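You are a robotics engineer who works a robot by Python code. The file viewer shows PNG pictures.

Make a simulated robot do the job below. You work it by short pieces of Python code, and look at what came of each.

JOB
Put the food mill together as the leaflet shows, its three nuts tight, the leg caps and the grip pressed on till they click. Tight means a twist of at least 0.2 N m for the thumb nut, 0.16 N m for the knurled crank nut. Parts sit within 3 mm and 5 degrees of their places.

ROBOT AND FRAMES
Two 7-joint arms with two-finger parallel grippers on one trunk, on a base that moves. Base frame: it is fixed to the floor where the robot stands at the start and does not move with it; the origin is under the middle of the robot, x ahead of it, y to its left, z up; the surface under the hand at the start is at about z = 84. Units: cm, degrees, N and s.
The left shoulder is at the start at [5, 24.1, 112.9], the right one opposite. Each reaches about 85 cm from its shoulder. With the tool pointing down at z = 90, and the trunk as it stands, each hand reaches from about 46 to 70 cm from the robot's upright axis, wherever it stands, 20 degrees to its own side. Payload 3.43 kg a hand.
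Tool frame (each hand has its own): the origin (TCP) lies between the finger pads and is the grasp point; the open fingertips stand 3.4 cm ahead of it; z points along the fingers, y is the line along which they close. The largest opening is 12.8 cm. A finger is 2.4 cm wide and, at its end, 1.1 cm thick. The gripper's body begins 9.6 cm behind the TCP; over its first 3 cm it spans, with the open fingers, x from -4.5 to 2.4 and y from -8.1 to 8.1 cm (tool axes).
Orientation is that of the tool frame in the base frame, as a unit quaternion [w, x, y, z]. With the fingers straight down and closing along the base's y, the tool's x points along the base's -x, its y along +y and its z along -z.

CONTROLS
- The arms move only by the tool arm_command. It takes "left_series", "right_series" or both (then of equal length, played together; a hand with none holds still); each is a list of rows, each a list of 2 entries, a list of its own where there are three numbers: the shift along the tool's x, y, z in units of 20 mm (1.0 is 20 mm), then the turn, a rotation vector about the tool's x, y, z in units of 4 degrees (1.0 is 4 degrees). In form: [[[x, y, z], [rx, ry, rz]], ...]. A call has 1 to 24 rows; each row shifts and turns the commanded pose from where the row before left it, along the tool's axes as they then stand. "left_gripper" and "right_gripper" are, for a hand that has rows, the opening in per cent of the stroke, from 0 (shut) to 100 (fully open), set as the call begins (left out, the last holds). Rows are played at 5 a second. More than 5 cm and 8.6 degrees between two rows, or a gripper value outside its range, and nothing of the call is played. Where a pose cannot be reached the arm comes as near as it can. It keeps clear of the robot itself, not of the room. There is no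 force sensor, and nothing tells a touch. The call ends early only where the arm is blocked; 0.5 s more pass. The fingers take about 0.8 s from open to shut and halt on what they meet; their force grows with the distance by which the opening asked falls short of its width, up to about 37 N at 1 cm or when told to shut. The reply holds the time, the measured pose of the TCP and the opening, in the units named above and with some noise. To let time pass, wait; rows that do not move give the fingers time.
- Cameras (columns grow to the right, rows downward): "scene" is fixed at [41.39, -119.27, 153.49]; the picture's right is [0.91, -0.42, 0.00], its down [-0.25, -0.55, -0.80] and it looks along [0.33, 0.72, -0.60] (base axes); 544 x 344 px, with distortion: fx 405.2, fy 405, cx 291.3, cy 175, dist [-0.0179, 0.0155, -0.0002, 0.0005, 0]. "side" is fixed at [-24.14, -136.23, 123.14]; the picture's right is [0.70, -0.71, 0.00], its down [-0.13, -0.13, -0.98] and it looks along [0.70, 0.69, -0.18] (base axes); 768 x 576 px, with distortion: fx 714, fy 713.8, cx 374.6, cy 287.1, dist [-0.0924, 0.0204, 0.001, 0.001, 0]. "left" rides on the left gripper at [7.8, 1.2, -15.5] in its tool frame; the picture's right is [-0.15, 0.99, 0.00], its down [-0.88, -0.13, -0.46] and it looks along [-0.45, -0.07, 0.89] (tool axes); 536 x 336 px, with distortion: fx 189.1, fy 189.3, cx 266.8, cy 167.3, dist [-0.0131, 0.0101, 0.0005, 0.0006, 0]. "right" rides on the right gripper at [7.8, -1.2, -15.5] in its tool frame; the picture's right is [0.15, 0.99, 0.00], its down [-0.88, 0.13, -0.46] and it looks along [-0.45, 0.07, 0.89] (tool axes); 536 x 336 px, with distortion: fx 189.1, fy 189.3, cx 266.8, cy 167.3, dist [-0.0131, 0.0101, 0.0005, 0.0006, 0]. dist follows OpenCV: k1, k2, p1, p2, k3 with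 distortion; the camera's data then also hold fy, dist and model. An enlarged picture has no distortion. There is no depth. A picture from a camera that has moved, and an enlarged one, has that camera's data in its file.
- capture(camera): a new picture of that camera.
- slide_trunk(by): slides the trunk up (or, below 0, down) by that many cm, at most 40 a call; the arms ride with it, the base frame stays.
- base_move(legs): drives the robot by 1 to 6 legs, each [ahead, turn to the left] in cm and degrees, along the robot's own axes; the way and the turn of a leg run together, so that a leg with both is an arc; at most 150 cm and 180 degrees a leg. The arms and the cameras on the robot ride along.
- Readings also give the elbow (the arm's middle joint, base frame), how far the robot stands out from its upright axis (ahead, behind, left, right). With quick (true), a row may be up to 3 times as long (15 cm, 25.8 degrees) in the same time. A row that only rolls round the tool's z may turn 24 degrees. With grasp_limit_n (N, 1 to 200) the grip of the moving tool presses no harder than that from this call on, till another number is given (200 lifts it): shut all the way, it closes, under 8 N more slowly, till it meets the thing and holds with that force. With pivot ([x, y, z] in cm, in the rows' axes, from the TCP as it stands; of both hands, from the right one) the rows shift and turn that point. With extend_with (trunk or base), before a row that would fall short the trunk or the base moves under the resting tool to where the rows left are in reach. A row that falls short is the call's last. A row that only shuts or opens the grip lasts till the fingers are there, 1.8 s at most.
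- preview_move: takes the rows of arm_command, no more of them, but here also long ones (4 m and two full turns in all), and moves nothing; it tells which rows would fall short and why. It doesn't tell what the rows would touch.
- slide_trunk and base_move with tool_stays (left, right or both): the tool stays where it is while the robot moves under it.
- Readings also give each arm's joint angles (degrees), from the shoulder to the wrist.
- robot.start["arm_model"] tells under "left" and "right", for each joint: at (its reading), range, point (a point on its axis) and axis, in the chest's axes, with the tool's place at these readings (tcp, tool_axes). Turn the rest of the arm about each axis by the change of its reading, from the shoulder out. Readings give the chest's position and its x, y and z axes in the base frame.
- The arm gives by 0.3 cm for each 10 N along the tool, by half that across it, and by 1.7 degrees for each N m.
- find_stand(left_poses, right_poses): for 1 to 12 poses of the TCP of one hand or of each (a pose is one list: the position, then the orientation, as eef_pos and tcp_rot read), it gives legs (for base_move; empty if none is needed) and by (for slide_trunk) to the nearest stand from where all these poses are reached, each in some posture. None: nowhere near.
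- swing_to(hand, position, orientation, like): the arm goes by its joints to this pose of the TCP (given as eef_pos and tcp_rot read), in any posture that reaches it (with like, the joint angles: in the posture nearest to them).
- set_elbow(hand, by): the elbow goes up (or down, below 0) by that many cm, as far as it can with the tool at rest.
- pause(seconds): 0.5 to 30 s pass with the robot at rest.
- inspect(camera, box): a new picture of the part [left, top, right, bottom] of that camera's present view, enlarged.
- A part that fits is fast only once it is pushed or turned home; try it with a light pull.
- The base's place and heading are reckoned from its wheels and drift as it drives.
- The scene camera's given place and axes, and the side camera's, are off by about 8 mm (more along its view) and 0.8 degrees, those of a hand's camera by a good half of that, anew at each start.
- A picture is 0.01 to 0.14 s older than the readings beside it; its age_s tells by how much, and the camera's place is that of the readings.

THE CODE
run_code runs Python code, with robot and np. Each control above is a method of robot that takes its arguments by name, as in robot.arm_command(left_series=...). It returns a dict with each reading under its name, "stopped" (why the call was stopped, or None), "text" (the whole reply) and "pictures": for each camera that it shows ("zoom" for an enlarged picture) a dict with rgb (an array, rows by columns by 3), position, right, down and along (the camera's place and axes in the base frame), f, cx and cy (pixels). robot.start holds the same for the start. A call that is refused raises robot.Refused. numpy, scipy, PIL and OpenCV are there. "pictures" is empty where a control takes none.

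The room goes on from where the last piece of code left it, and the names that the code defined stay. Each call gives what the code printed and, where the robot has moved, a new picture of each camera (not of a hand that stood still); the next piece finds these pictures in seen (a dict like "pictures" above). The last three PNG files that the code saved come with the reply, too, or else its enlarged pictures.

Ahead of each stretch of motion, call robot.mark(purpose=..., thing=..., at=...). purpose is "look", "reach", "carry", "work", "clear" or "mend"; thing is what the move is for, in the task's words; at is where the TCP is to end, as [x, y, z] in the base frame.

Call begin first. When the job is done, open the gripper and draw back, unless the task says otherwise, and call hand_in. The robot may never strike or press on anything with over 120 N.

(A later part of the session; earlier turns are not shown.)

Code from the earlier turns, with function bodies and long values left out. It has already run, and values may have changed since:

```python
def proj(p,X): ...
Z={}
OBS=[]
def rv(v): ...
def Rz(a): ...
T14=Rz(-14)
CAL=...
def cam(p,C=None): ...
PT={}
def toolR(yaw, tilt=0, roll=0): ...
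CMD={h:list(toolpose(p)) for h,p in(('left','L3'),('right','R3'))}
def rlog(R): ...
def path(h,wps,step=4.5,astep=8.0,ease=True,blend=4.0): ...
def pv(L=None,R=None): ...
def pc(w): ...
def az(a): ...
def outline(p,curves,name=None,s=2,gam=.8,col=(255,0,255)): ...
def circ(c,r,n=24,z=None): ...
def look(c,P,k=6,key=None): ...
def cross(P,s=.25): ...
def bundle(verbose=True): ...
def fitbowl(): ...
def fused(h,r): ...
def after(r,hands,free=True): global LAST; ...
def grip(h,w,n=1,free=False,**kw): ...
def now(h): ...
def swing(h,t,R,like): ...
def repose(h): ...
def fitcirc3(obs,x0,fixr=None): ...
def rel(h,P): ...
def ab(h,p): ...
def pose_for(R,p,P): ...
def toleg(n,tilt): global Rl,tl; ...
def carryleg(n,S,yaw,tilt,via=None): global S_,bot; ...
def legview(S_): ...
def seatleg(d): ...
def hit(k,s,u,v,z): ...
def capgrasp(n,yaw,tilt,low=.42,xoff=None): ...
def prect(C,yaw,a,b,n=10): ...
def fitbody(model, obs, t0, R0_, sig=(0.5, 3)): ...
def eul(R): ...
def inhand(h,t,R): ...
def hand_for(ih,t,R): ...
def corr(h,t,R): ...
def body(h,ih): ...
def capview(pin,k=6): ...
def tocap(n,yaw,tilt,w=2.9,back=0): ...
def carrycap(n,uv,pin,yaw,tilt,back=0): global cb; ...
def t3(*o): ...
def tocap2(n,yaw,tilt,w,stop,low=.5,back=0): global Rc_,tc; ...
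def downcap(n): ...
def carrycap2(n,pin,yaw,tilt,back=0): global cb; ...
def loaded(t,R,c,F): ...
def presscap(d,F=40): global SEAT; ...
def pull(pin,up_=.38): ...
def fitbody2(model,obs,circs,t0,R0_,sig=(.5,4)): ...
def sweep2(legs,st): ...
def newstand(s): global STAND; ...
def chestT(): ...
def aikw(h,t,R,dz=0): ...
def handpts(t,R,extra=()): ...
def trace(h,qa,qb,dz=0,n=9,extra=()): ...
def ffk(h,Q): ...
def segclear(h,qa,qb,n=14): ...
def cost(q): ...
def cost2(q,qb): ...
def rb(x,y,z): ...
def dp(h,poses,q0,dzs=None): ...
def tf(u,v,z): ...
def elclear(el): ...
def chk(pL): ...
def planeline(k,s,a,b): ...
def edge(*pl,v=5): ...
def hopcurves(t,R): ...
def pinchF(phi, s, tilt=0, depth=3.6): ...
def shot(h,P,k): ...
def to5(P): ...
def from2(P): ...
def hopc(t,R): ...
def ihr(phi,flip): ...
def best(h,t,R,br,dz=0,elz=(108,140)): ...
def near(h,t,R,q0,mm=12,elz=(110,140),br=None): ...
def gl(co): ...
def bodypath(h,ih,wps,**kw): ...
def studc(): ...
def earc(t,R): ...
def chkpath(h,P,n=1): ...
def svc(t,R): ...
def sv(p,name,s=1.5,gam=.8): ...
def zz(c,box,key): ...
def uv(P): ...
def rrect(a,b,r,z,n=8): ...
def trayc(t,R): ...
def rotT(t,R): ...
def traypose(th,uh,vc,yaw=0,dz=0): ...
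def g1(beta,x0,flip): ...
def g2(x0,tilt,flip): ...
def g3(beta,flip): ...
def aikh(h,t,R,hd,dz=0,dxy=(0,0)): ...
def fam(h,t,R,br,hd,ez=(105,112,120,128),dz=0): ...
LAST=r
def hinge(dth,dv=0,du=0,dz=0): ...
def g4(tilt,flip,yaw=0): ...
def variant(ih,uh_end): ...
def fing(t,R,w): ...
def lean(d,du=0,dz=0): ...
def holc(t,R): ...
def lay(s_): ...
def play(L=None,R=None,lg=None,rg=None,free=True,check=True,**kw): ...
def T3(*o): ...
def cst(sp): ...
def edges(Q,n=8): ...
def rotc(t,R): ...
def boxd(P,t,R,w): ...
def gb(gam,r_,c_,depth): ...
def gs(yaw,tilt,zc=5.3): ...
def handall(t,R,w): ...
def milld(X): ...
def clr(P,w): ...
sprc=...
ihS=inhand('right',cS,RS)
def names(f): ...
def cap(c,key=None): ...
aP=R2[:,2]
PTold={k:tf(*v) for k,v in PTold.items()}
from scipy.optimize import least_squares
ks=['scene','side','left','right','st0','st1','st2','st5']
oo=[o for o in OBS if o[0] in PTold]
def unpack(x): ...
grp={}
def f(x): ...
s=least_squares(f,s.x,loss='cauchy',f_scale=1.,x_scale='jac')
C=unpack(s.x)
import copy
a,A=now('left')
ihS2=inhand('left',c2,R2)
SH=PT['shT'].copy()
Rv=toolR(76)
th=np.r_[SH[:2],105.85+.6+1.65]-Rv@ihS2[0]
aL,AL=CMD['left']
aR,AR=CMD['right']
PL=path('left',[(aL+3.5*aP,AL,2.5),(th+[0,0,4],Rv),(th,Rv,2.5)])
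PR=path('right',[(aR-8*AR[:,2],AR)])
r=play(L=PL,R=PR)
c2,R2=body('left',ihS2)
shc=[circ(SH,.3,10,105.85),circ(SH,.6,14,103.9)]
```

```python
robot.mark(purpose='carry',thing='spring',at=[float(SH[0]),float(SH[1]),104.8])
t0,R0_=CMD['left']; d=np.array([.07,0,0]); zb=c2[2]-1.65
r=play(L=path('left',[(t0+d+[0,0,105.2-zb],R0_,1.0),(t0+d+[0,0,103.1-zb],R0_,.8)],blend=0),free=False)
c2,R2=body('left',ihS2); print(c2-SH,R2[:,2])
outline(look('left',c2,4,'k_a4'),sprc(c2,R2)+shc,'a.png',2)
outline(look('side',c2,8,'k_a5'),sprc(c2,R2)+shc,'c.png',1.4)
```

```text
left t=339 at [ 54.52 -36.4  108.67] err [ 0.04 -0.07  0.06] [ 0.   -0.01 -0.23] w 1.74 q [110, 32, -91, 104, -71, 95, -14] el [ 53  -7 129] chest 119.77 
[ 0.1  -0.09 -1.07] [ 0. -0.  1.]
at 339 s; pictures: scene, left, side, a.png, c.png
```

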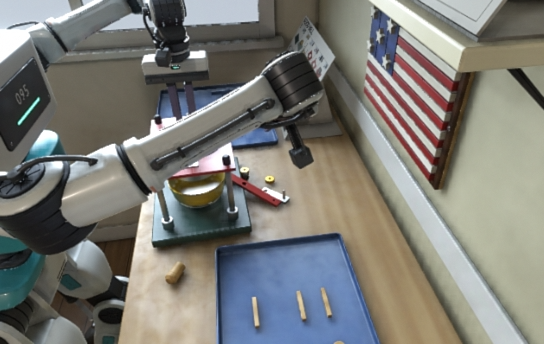

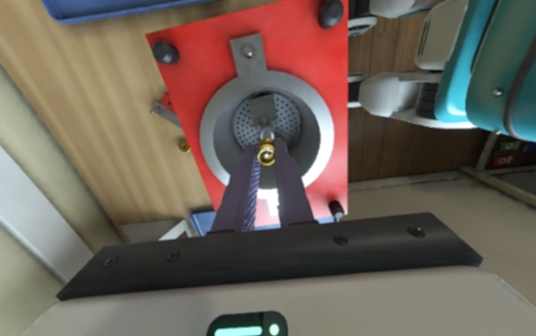

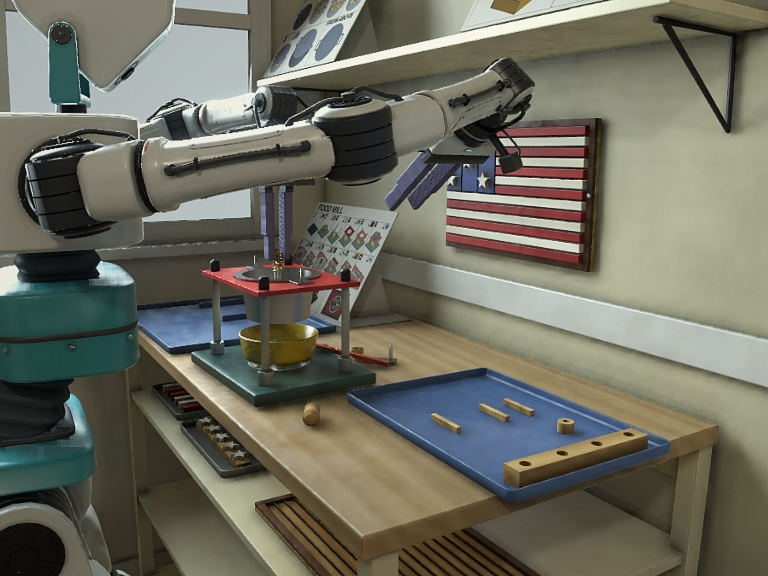

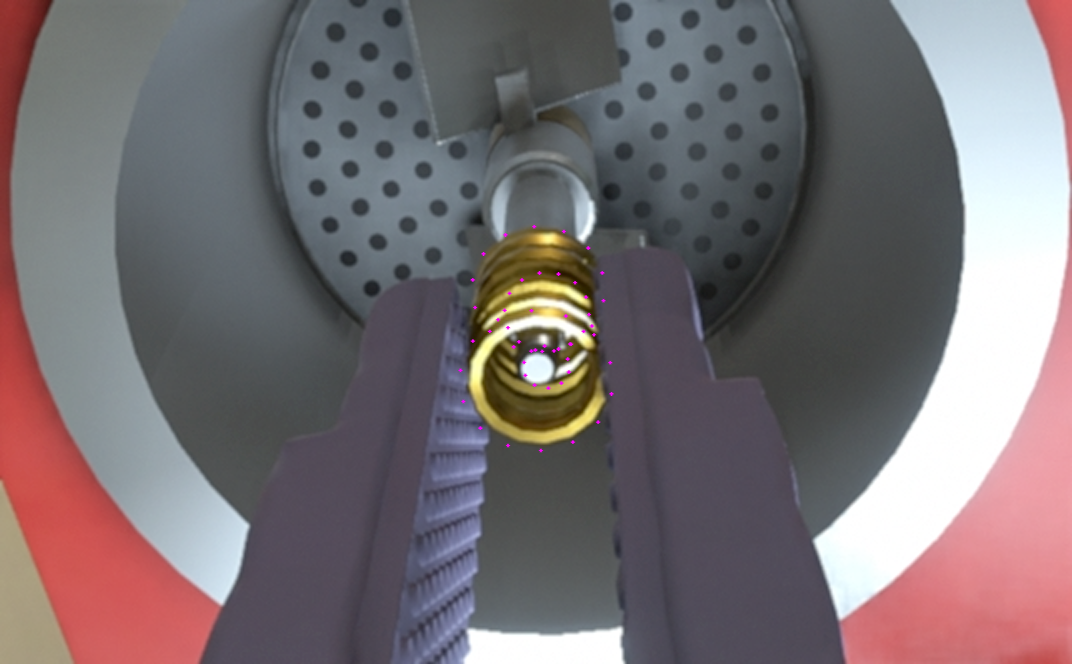

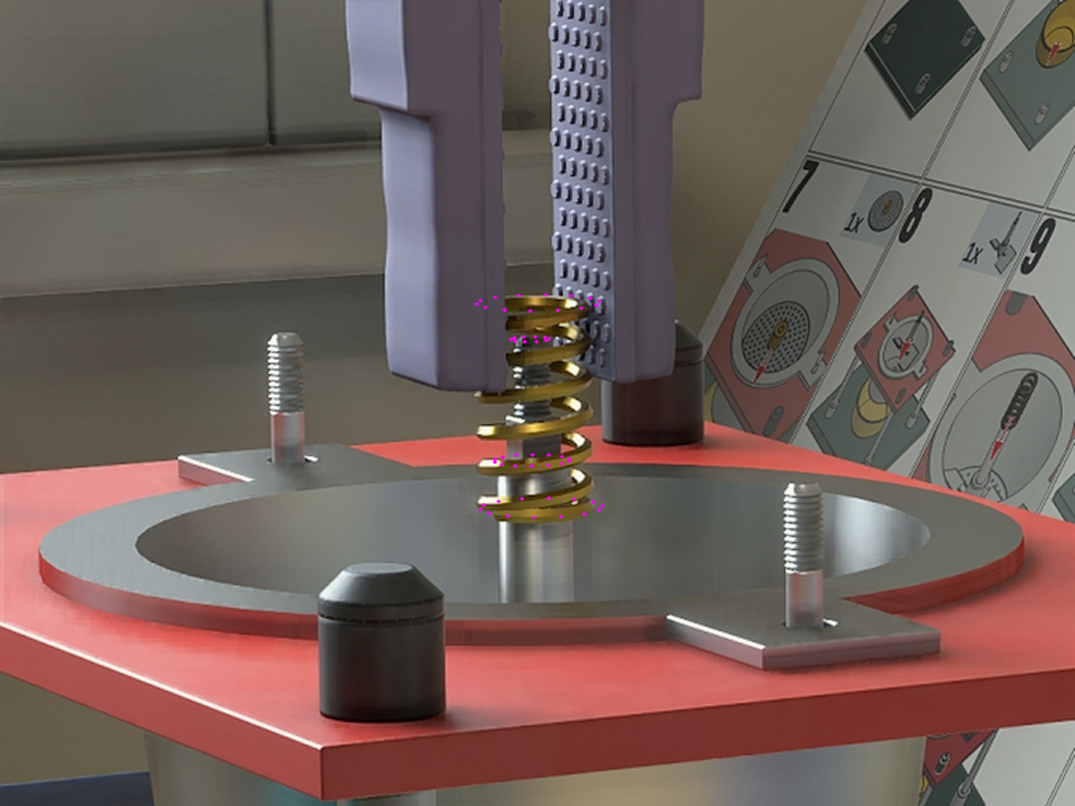

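```python
t0,R0_=CMD['left']; zb=c2[2]-1.65
r=play(L=path('left',[(t0+[-.02,.02,99.27-zb],R0_,1.3)]),free=False)
c2,R2=body('left',ihS2); print(c2-SH,R2[:,2])
outline(look('left',c2,4,'k_a6'),sprc(c2,R2)+shc,'a.png',2)
robot.mark(purpose='clear',thing='spring',at=(CMD['left'][0]+[0,0,8]).tolist())
r=grip('left',3.9,grasp_limit_n=200)
outline(look('left',c2,4,'k_a7'),sprc(c2,R2)+shc,'b.png',2)
outline(look('side',c2+[0,0,2],8,'k_a8'),sprc(c2,R2)+shc,'c.png',1.4)
```

```text
left t=340 at [ 54.39 -36.35 104.79] err [-0.06 -0.04  0.04] [-0.   -0.12 -0.15] w 1.74 q [106, 32, -93, 107, -76, 91, -12] el [ 54  -6 127] chest 119.78 
[-0.02 -0.04 -4.95] [-0. -0.  1.]
left t=341 at [ 54.47 -36.36 104.61] err [ 0.02 -0.05 -0.14] [ 0.09 -0.07 -0.16] w 3.89 q [106, 32, -94, 107, -76, 91, -12] el [ 53  -6 127] chest 119.76
at 341 s; pictures: scene, left, side, a.png, b.png, c.png
```

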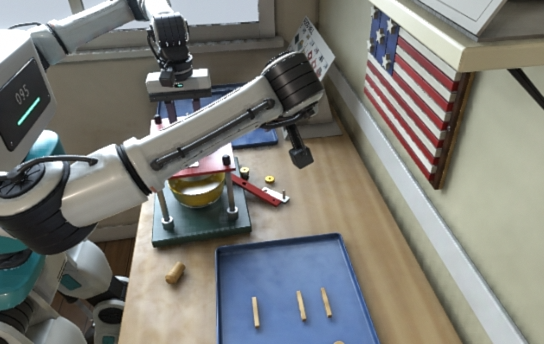

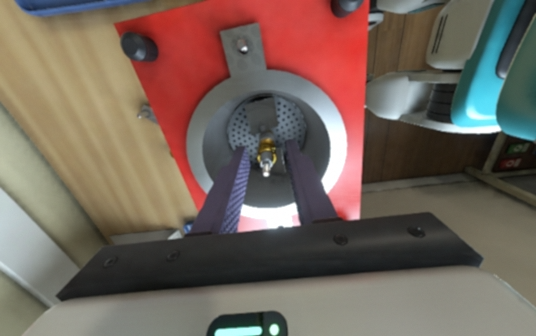

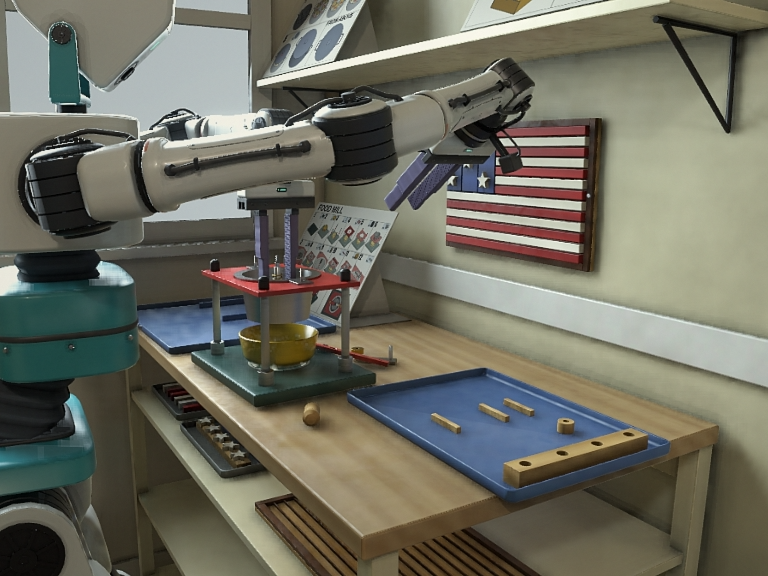

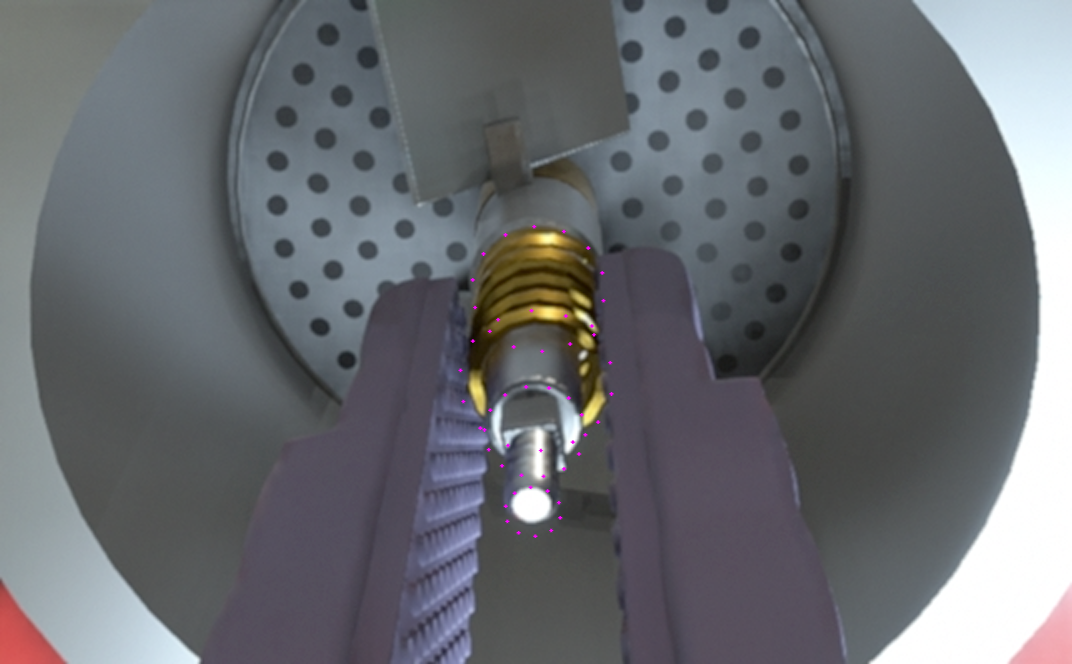

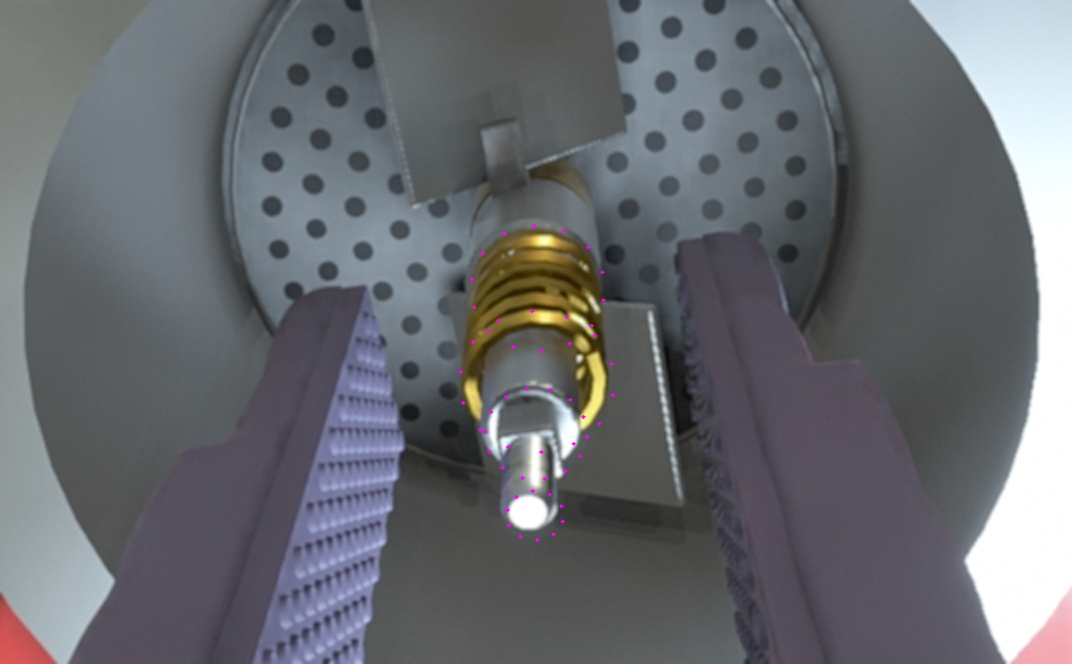

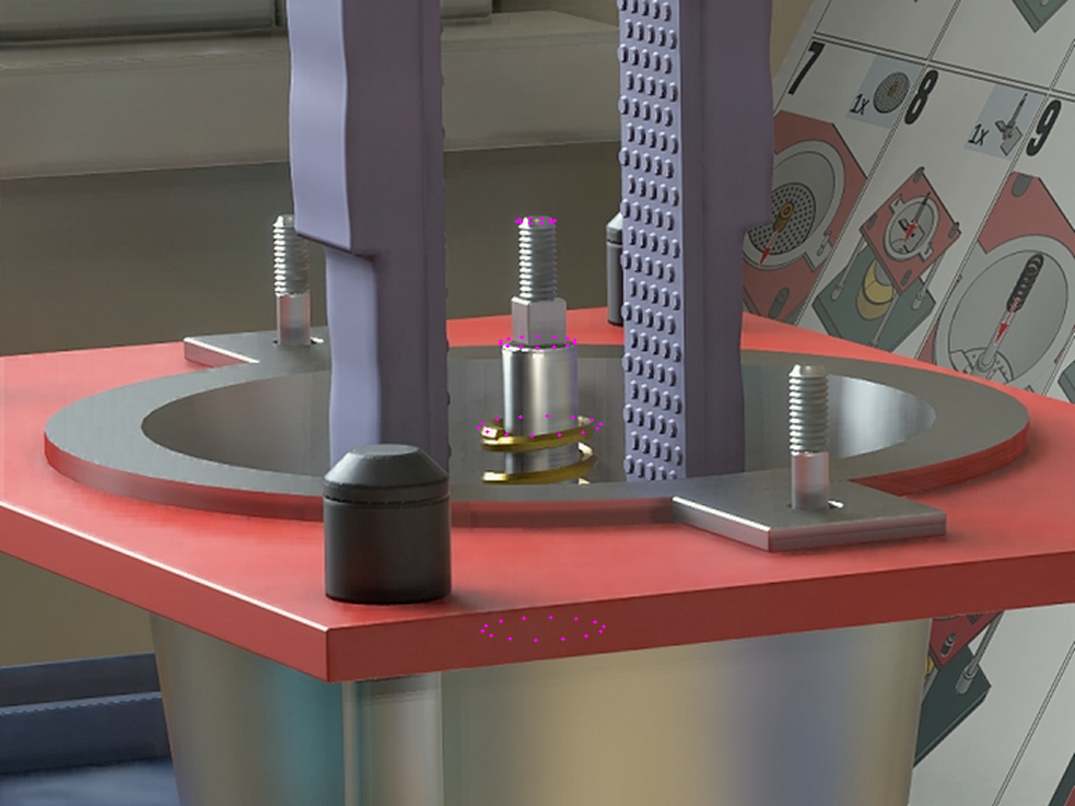

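```python
bC=tf(73.38,-21.11,87.24); bF=tf(80.33,-27.16,85.21)
def barpose(c,f):
    x=(f-c)/np.linalg.norm(f-c); y=np.cross([0,0,1.],x); y/=np.linalg.norm(y); return c,np.c_[x,y,np.cross(x,y)]
tB,RB=barpose(bC,bF)
def barc(t,R,L=11.0,W=1.2,H=.8):
    def rect(z): return np.r_[[[x,s*W,z] for x in np.linspace(-L,L,23) for s in(-1,1)],[[s*L,y,z] for y in np.linspace(-W,W,5) for s in(-1,1)]]
    return [t+c@R.T for c in (rect(0),rect(-H),circ([0,0,0],.65,14),circ([9.4,0,0],.35,10),circ([-9.4,0,0],.35,10))]
X=tf(78,-23,85.5)
outline(look('right',X,6,'k_b1'),barc(tB,RB),'a.png',2)
outline(look('scene',X,6,'k_b2'),barc(tB,RB),'b.png',2)
outline(look('side',X,8,'k_b3'),barc(tB,RB),'c.png',1.4)
```

```text
at 341 s; pictures: a.png, b.png, c.png
```

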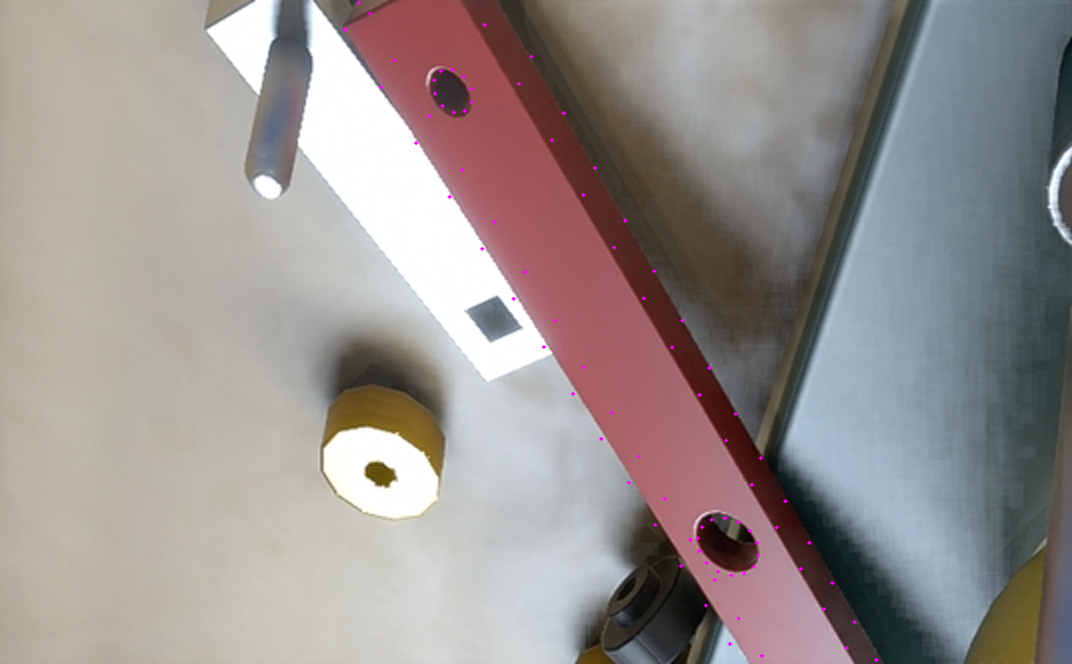

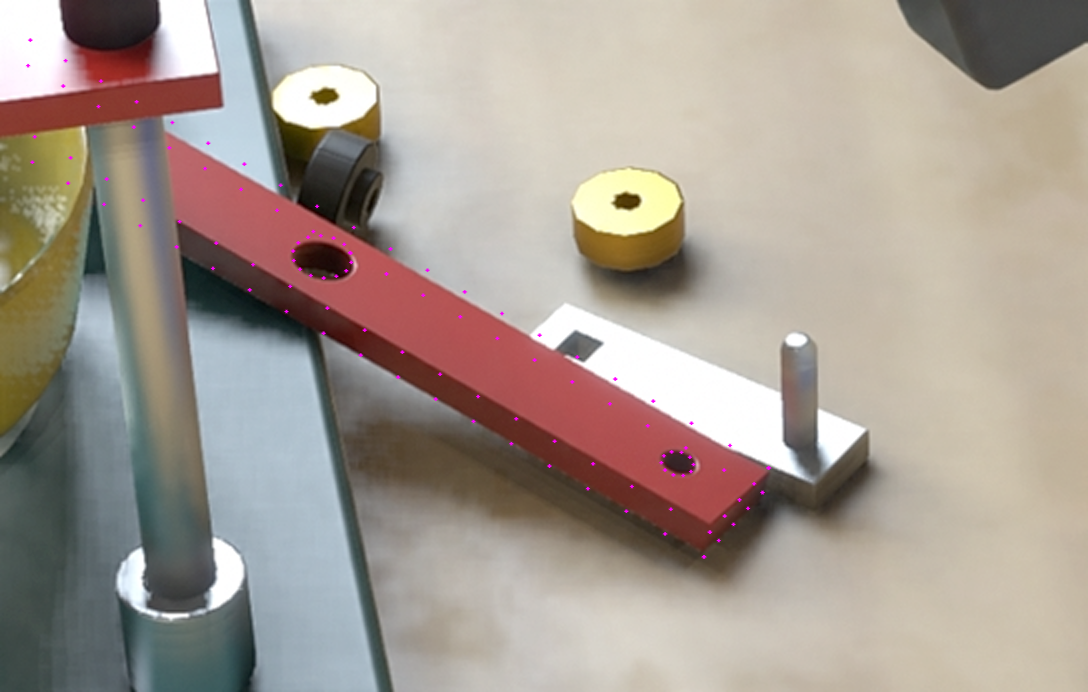

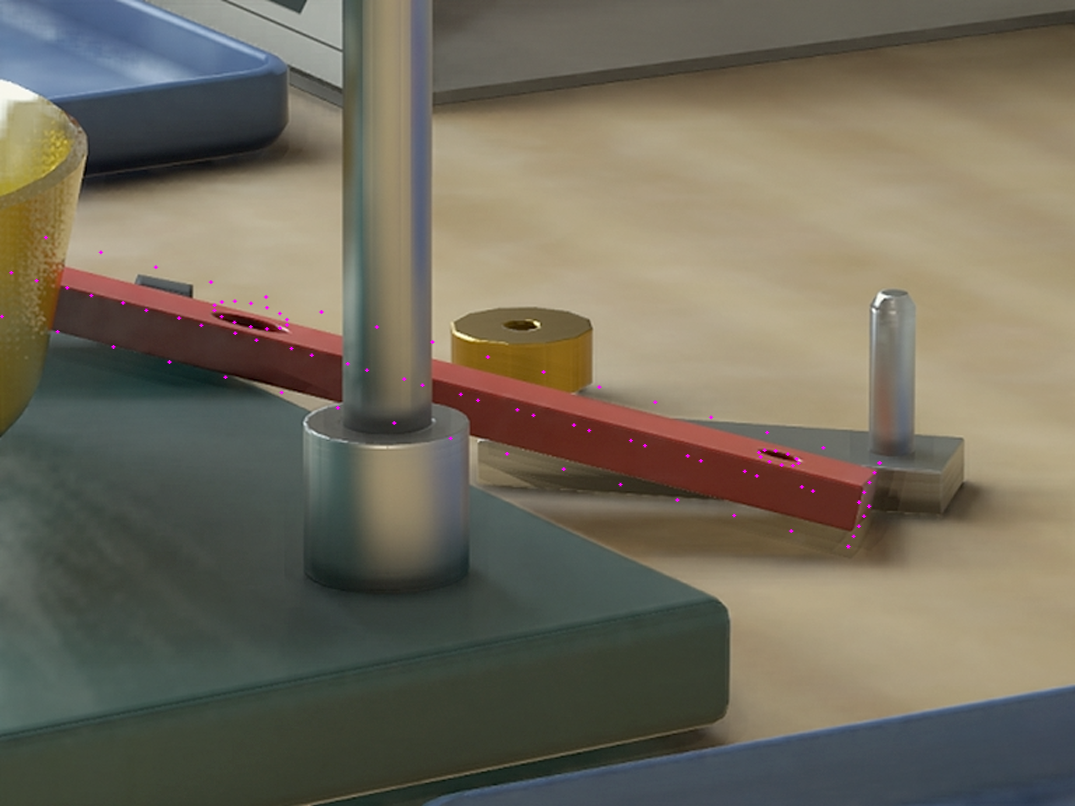

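```python
def fitp(modelf,p0,sp,obs,t0,Ri,sig=(1,20)):
    cs=[(cam(k),list(d),(np.array(list(d.values()),float)+.5)/s-.5) for k,s,d in obs]
    def f(x):
        R=rv(x[3:6])@Ri; t=t0+x[:3]; M=modelf(*x[6:])
        return np.concatenate([((proj(c,np.array([M[n] for n in ns],float)@R.T+t)-q)/.8).ravel() for c,ns,q in cs]+[x[:3]/sig[0],x[3:6]/np.radians(sig[1]),(x[6:]-p0)/sp])
    s=least_squares(f,np.r_[np.zeros(6),p0]); print('res',s.fun[:-6-len(p0)].round(1),'par',s.x[6:].round(2)); return t0+s.x[:3],rv(s.x[3:6])@Ri,s.x[6:]
mb=lambda L,W,H:dict(c=[0,0,0],f=[9.38,0,0],tn=[L,-W,0],tf=[L,W,0],bn=[L,-W,-H])
tB,RB,pB=fitp(mb,np.array([11,1.2,.8]),.3,[('k_b2',2,dict(c=(324,260),f=(679,462),tn=(710,526),tf=(770,469),bn=(706,549))),('k_b3',1.4,dict(c=(251,322),f=(779,456),tn=(864,487),bn=(853,531))),('k_b1',2,dict(c=(726,542),f=(448,91),tf=(346,26)))],tB,RB)
print(uv(tB),eul(T14.T@RB))
mc=lambda D,a,b,W,H,hp:dict(s=[0,0,0],p=[D,0,hp],hp=[-a,W,0],hm=[-a,-W,0],pp=[D+b,W,0],pm=[D+b,-W,0],pmb=[D+b,-W,-H],ppb=[D+b,W,-H])
tK,RK=barpose(tf(78.92,-22.29,84.55),tf(83.2,-26.3,84.55))
tK,RK,pK=fitp(mc,np.array([5.9,1,1,1.1,.6,3]),.5,[('k_b2',2,dict(s=(579,346),p=(797,340),hp=(568,304),pp=(869,430),pm=(817,483),pmb=(814,508))),('k_b1',2,dict(s=(495,318),p=(267,186),hp=(488,380),pp=(206,28))),('k_b3',1.4,dict(p=(892,294),pp=(964,438),pm=(946,473),hm=(479,440),pmb=(946,514),ppb=(964,482)))],tK,RK)
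print(uv(tK),eul(T14.T@RK))
def crankc(t,R):
    D,a,b,W,H,hp=pK
    def rect(z): return np.r_[[[x,s*W,z] for x in np.linspace(-a,D+b,9) for s in(-1,1)],[[x,y,z] for y in np.linspace(-W,W,5) for x in(-a,D+b)]]
    return [t+c@R.T for c in (rect(0),rect(-H),np.array([[x,y,0] for x in(-.42,.42) for y in(-.42,.42)]),circ([D,0,0],.4,10,0),circ([D,0,0],.4,10,hp))]
print('crank in bar frame',[(RB.T@(tK+RK@[x,-pK[3],0]-tB)).round(2) for x in(-pK[1],2,4,pK[0]+pK[2])],'pin',RB.T@(tK+RK@[pK[0],0,pK[5]]-tB))
for x in (3,5,7,9,11): print(x,[uv(tB+RB@[x,y,z]).round(2).ravel() for y in(-pB[1],pB[1]) for z in(0,-pB[2])])
for k,n,s in(('k_b1','a.png',2),('k_b2','b.png',2),('k_b3','c.png',1.4)): outline(Z[k],barc(tB,RB,*pB)+crankc(tK,RK),n,s)
```

```text
res [-0.2  0.2 -0.2 -0.3  1.5 -1.4 -0.5  0.8 -0.8  0.4  0.3 -0.1  0.8 -0.7 -1.1  1.  -0.2 -0.3  0.3 -0.5  1.1  0.6 -1.5 -0.6] par [10.98  1.23  0.74]
[[ 73.42 -21.08  87.1 ]] [-41.09  11.38  -8.55]
res [-0.3 -0.1  0.2 -0.2 -2.3 -0.2  0.1  0.   0.2  0.4  2.4  1.3 -0.4 -0.1 -0.5 -0.9 -0.1 -0.5 -1.7 -2.2 -0.8 -0.4  0.5  0.  -1.8 -1.3  0.8  0.1 -2.4  0.6 -0.1 -1.3] par [5.89 1.13 1.15 1.04 0.77 2.8 ]
[[ 78.83 -22.22  84.72]] [-43.14   0.13   0.28]
crank in bar frame [array([ 4.06,  1.92, -1.34]), array([ 7.13,  1.72, -0.75]), array([ 9.09,  1.59, -0.37]), array([12.06,  1.4 ,  0.19])] pin [10.43  2.07  2.86]
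3 [array([ 74.86, -23.95,  86.68]), array([ 74.68, -23.94,  85.97]), array([ 76.4 , -22.08,  86.33]), array([ 76.22, -22.06,  85.61])]
5 [array([ 76.34, -25.24,  86.29]), array([ 76.16, -25.23,  85.57]), array([ 77.88, -23.36,  85.93]), array([ 77.7 , -23.35,  85.21])]
7 [array([ 77.82, -26.53,  85.9 ]), array([ 77.64, -26.52,  85.18]), array([ 79.36, -24.65,  85.54]), array([ 79.18, -24.64,  84.82])]
9 [array([ 79.3 , -27.82,  85.5 ]), array([ 79.11, -27.8 ,  84.78]), array([ 80.83, -25.94,  85.14]), array([ 80.65, -25.93,  84.42])]
11 [array([ 80.77, -29.1 ,  85.11]), array([ 80.59, -29.09,  84.39]), array([ 82.31, -27.23,  84.75]), array([ 82.13, -27.22,  84.03])]
at 341 s; pictures: a.png, b.png, c.png
```

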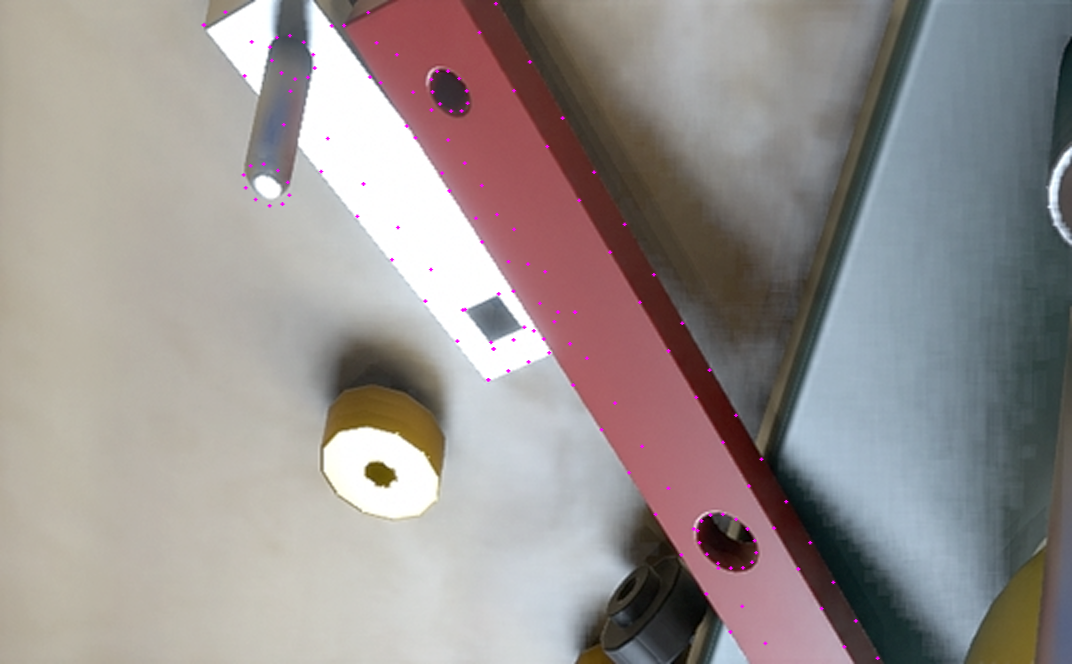

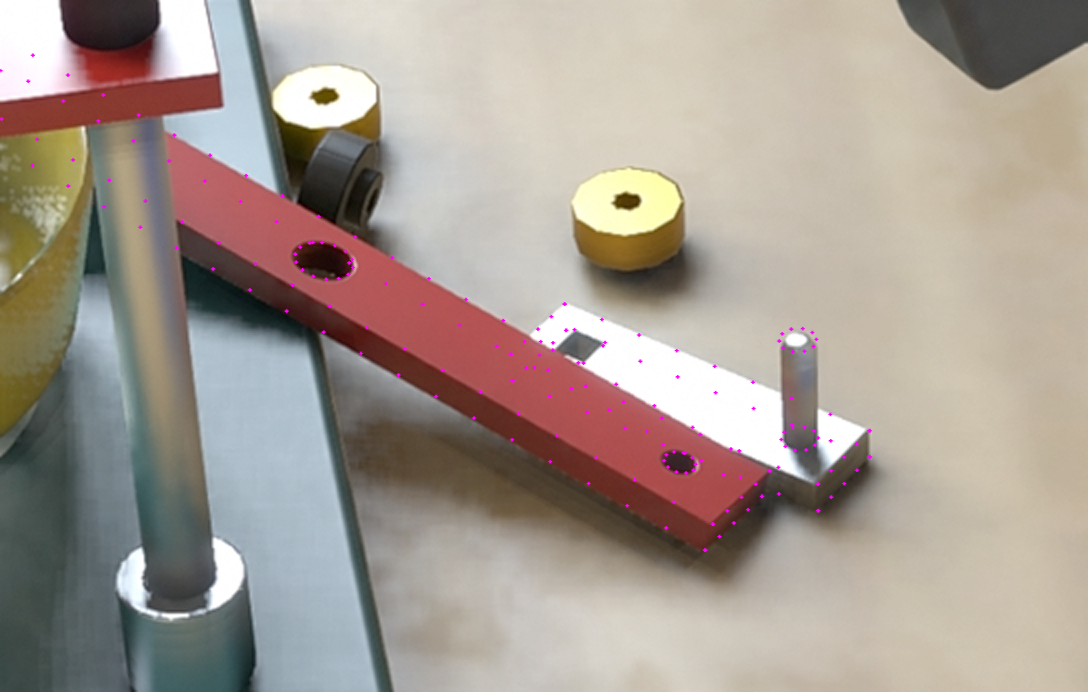

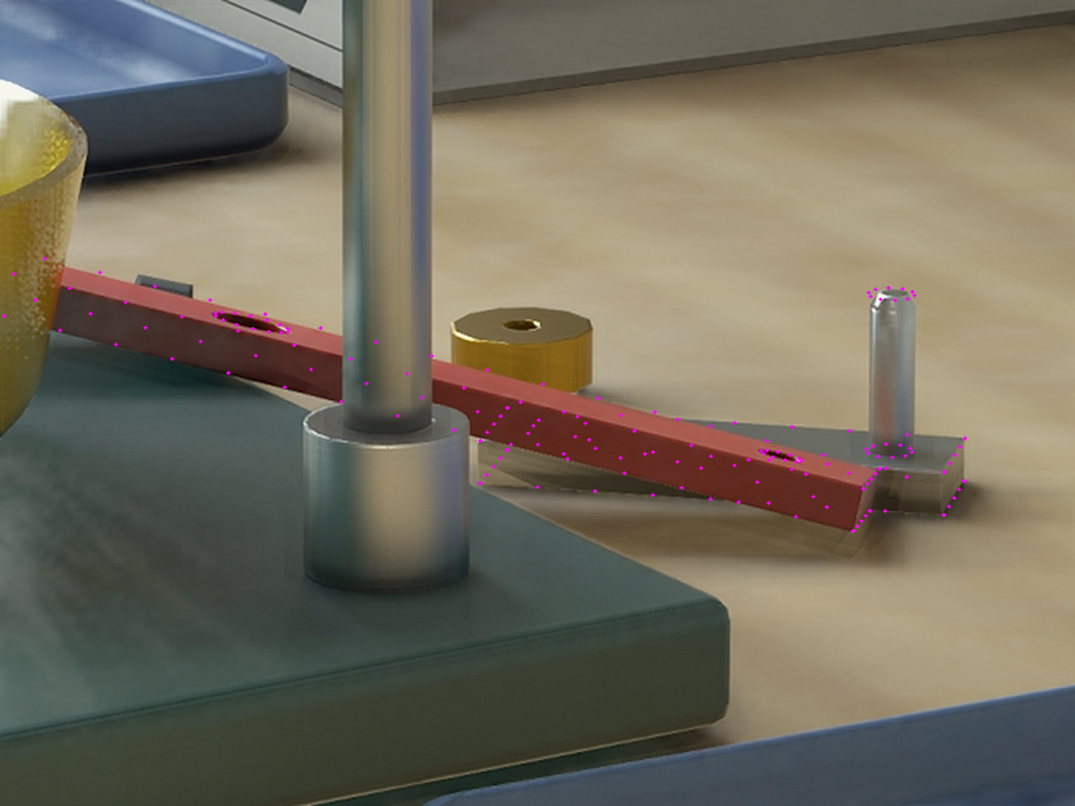

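```python
def bargrasp(x,flip,dep=.95,dp=0):
    R=RB@(np.diag([1.,-1,-1]) if not flip else np.diag([-1.,1,-1]))
    R=rv(RB[:,1]*np.radians(dp))@R
    return tB+RB@[x,0,-dep]-3.4*R[:,2],R
for flip in(0,1):
  for x in(4.2,5,5.8):
    t,R=bargrasp(x,flip); H=handall(t,R,3.6)
    # denser body edges
    Bd=np.array([[a,b,c] for a in(-4.5,2.4) for b in np.linspace(-8.1,8.1,17) for c in np.arange(-9.6,-14.6,-.5)])@R.T+t
    Cm=np.array([[a,b,c] for a in(6.5,8.5,10.6) for b in(-3,0,3) for c in(-14.5,-17,-19)])@R.T+t
    Rl=np.array([[a,b,c] for a in(-2.4,2.4) for b in np.linspace(-8.1,8.1,17) for c in np.arange(-9.6,-14.6,-.5)])@R.T+t
    print(flip,x,uv(t).round(1),'fing',milld(H[:72]).min().round(2),'body',milld(Bd).min().round(2),'rail',milld(Rl).min().round(2),'cam',milld(Cm).min().round(2),best('left',t,R,1))
outline(cap('scene'),[],'a.png',2)
a,A=now('left'); outline(look('side',a+[0,0,14],3),[np.array([[x,y,z] for x in(-4.5,2.4) for y in(-8.1,8.1) for z in(-9.6,-12.6)])@A.T+a],'b.png',1.4)
outline(look('scene',a+[0,0,14],3),[np.array([[x,y,z] for x in(-4.5,2.4) for y in(-8.1,8.1) for z in(-9.6,-12.6)])@A.T+a,np.array([[a_,b,c] for a_ in(6.5,10.6) for b in(-3,3) for c in(-14.5,-19)])@A.T+a],'c.png',2)
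```

```text
0 4.2 [[ 77.1 -23.8  88.6]] fing 0.24 body 0.42 rail 1.96 cam 12.39 (24, [86, 1, -105, 32, -72, 91, -8], array([ 53., -23., 117.]))
0 5 [[ 77.7 -24.3  88.5]] fing 0.81 body 1.0 rail 2.56 cam 12.96 (21, [83, -2, -95, 24, -82, 94, -11], array([ 52., -25., 116.]))
0 5.8 [[ 78.3 -24.9  88.3]] fing 1.38 body 1.59 rail 3.15 cam 13.53 (-99, None, None)
1 4.2 [[ 77.1 -23.8  88.6]] fing 0.24 body 1.96 rail 1.96 cam 2.84 (24, [86, 1, -105, 32, -72, 91, 172], array([ 53., -23., 117.]))
1 5 [[ 77.7 -24.3  88.5]] fing 0.81 body 2.56 rail 2.56 cam 2.77 (21, [83, -2, -95, 24, -82, 94, 169], array([ 52., -25., 116.]))
1 5.8 [[ 78.3 -24.9  88.3]] fing 1.38 body 3.15 rail 3.15 cam 2.84 (-99, None, None)
at 341 s; pictures: a.png, b.png, c.png
```

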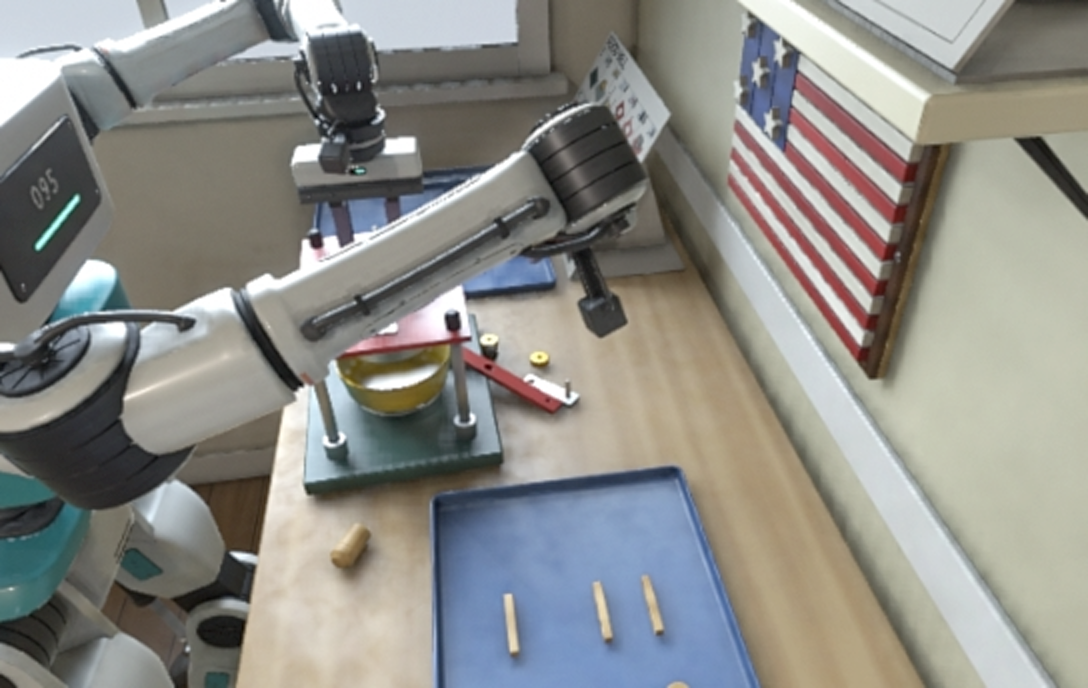

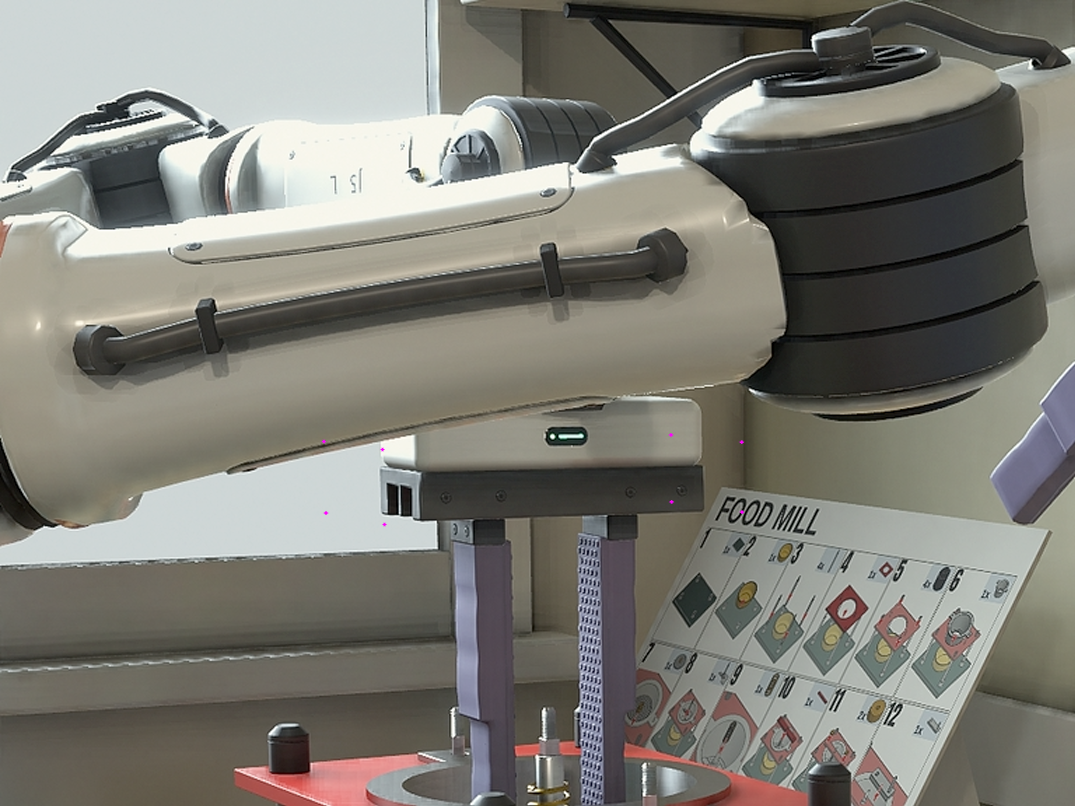

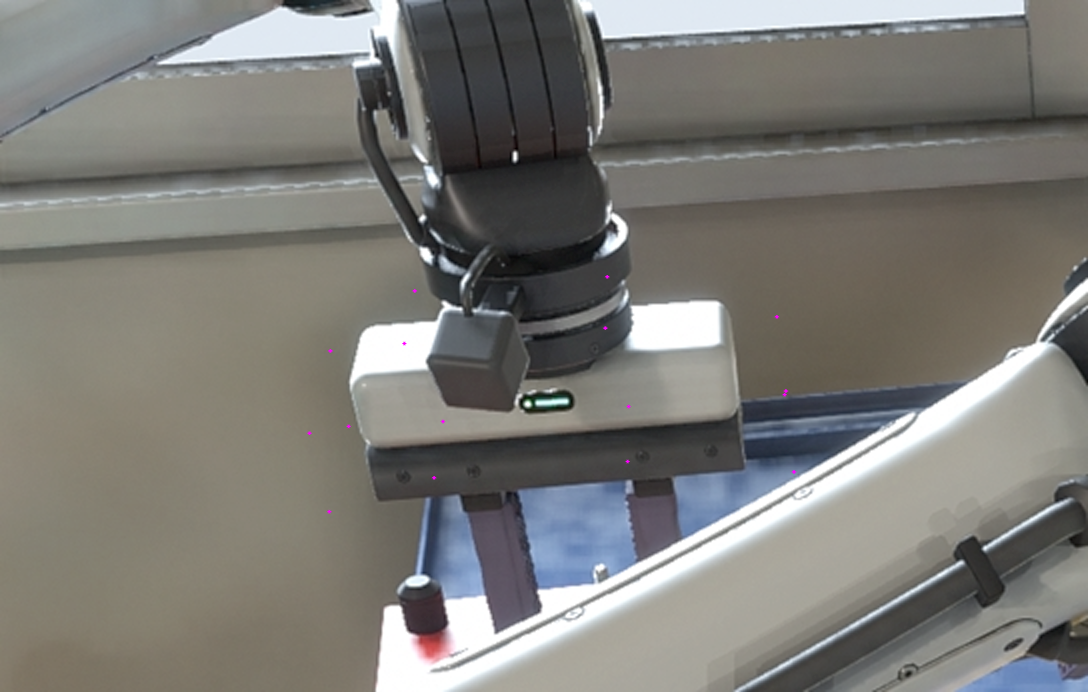

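```python
tG,RGb=bargrasp(4.3,0)
a,A=CMD['left']
def slerp(R1,R2,s): return R1@rv(rlog(R1.T@R2)*s)
hv=tG-2.6*RGb[:,2]
Rmid=slerp(toolR(120),RGb,.4)
PA=path('left',[(a+[0,0,7.5],A),(tf(77.5,-23.5,112.5),toolR(115)),(tf(78,-23.7,99),slerp(toolR(120),RGb,.85)),(hv,RGb,2.5)],blend=5)
chkpath('left',PA,2); clr(PA,3.7); pv(L=PA)
def hgap(P,w,h2='right',w2=4):
    X=handall(*now(h2),w2); return [np.linalg.norm(handall(t,R,w)[:,None]-X[None],axis=2).min().round(1) for t,R in P]
print(hgap(PA,3.7))
# way out
ihB=(RGb.T@(tB-tG),RGb.T@RB); keep=list(CMD['left']); CMD['left']=[tG,RGb]
def bp(ug,vg,z,hd): 
    R=T14@Rz(hd); return tf(ug,vg,z)-R@[4.3,0,0],R
print(uv(tB+RB@[4.3,0,0]))
PH,PB_=bodypath('left',ihB,[bp(79,-24.3,90.5,-44)+(1.5,),bp(79,-24,95.5,-50),bp(78.5,-23.5,99,-80),bp(77.5,-24,108.5,-84),bp(61.7,-26.4,109,-88)])
chkpath('left',PH,2); clr(PH,2.4); print(hgap(PH,2.4))
def barpts(t,R): return np.array([[x,y,z] for x in np.linspace(-11,11,45) for y in(-1.23,1.23) for z in(0,-.74)])@R.T+t
print('bar gap',[milld(barpts(*p)).min().round(1) for p in PB_])
CMD['left']=keep
```

```text
[ 54.5 -36.3 107.1] low 103.7 ([107, 32, -90, 106, -74, 95, -13], array([ 53.,  -6., 128.]))
[ 58.1 -37.6 112.3] low 108.9 ([111, 28, -88, 92, -71, 100, -11], array([ 53.,  -9., 130.]))
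[ 64.1 -39.6 112.4] low 109.0 ([112, 21, -94, 75, -72, 99, -7], array([ 53., -12., 131.]))
[ 69.2 -41.5 109.9] low 106.3 ([108, 12, -98, 54, -72, 99, -5], array([ 53., -17., 129.]))
[ 69.9 -41.8 101.9] low 97.6 ([99, 7, -99, 42, -73, 99, -4], array([ 54., -20., 124.]))
[ 69.9 -41.9  97. ] low 92.5 ([93, 3, -100, 35, -74, 98, -6], array([ 54., -22., 121.]))
[ 69.8 -42.   92.2] low 87.6 ([88, 1, -100, 30, -76, 96, -8], array([ 53., -24., 118.]))
[ 69.7 -42.1  91.1] low 86.5 ([87, 0, -100, 28, -76, 95, -9], array([ 53., -24., 118.]))
mill gap [1.3, 5.5, 6.5, 6.6, 6.6, 6.3, 5.1, 3.3, 3.7, 4.2, 4.7, 3.6, 1.3, 0.7] low 87.1
14 rows: every row is in reach
[12.0, 13.8, 13.5, 12.9, 12.3, 11.6, 10.6, 9.3, 8.7, 8.7, 9.5, 10.9, 12.0, 12.1]
[[ 76.59 -23.85  86.25]]
[ 69.5 -42.   89.5] low 85.1 ([86, 4, -101, 38, -77, 90, -5], array([ 54., -22., 117.]))
[ 70.8 -42.6  94.6] low 91.2 ([94, 12, -101, 57, -81, 83, 1], array([ 55., -17., 121.]))
[ 70.7 -42.3  99.2] low 95.8 ([98, 13, -100, 58, -79, 87, -14], array([ 54., -17., 124.]))
[ 70.5 -41.9 101.5] low 98.1 ([101, 14, -100, 59, -77, 89, -30], array([ 54., -17., 125.]))
[ 68.8 -41.9 109.6] low 106.2 ([106, 14, -93, 59, -77, 99, -35], array([ 54., -16., 128.]))
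[ 60.1 -41.2 111.2] low 107.8 ([110, 21, -91, 83, -72, 98, -20], array([ 53., -12., 130.]))
[ 53.5 -40.5 111.4] low 108.0 ([112, 24, -89, 97, -68, 97, -10], array([ 53., -11., 131.]))
[ 53.5 -40.5 111.4] low 108.0 ([112, 24, -89, 97, -68, 97, -10], array([ 53., -11., 131.]))
mill gap [0.6, 0.2, 1.8, 5.0, 5.1, 4.9, 4.8, 4.4, 5.1, 5.3, 5.4, 5.0, 5.0] low 85.6
[11.7, 11.1, 9.0, 7.3, 6.3, 5.7, 5.3, 6.4, 9.2, 10.2, 10.3, 11.0, 12.0]
bar gap [0.9, 1.1, 0.7, 0.8, 1.0, 2.8, 4.3, 4.3, 5.0, 3.6, 3.7, 3.4, 3.5]
at 341 s; pictures: scene, side
```

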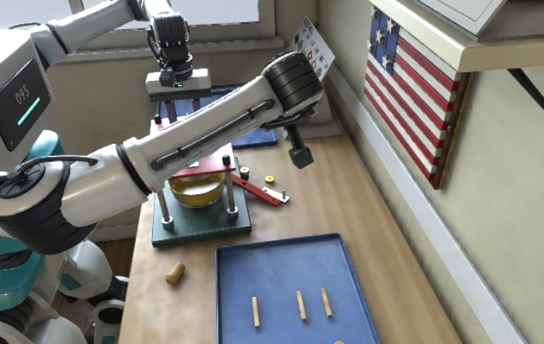

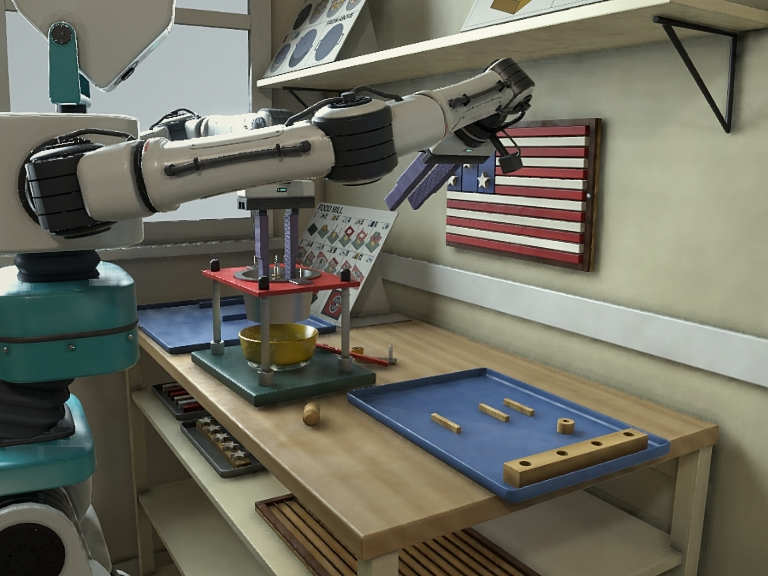

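```python
robot.mark(purpose='reach',thing='red bar',at=tG.tolist())
r=play(L=PA,lg=pc(3.7))
a,A=now('left'); print('bar in tool',A.T@(tB+RB@[4.3,0,0]-a),np.degrees(rlog(RGb.T@A)))
def fingc(h,w=None):
    a,A=now(h); w=w or LAST[h+'_gripper_width']
    return [np.array([[x,s*(w/2+y),3.4] for x in np.linspace(-1.17,1.17,4) for s in(-1,1) for y in(.1,1.15)])@A.T+a]
cur=barc(tB,RB,*pB)+crankc(tK,RK)
outline(look('left',tB+RB@[5,0,0],3,'k_b4'),cur,'a.png',2)
outline(look('scene',tB+RB@[3,0,9],2.2,'k_b5'),[],'b.png',2)
outline(look('side',tB+RB@[3,0,1],8,'k_b6'),fingc('left'),'c.png',1.4)
```

```text
left t=344 at [ 69.86 -42.12  91.21] err [ 0.13 -0.07  0.07] [-0.25 -0.07  0.2 ] w 3.72 q [87, -1, -101, 26, -75, 95, -10] el [ 52 -24 118] chest 119.8 
bar in tool [-0.14  0.04  5.15] [-0.12  0.27 -0.14]
at 344 s; pictures: scene, left, side, a.png, b.png, c.png
```

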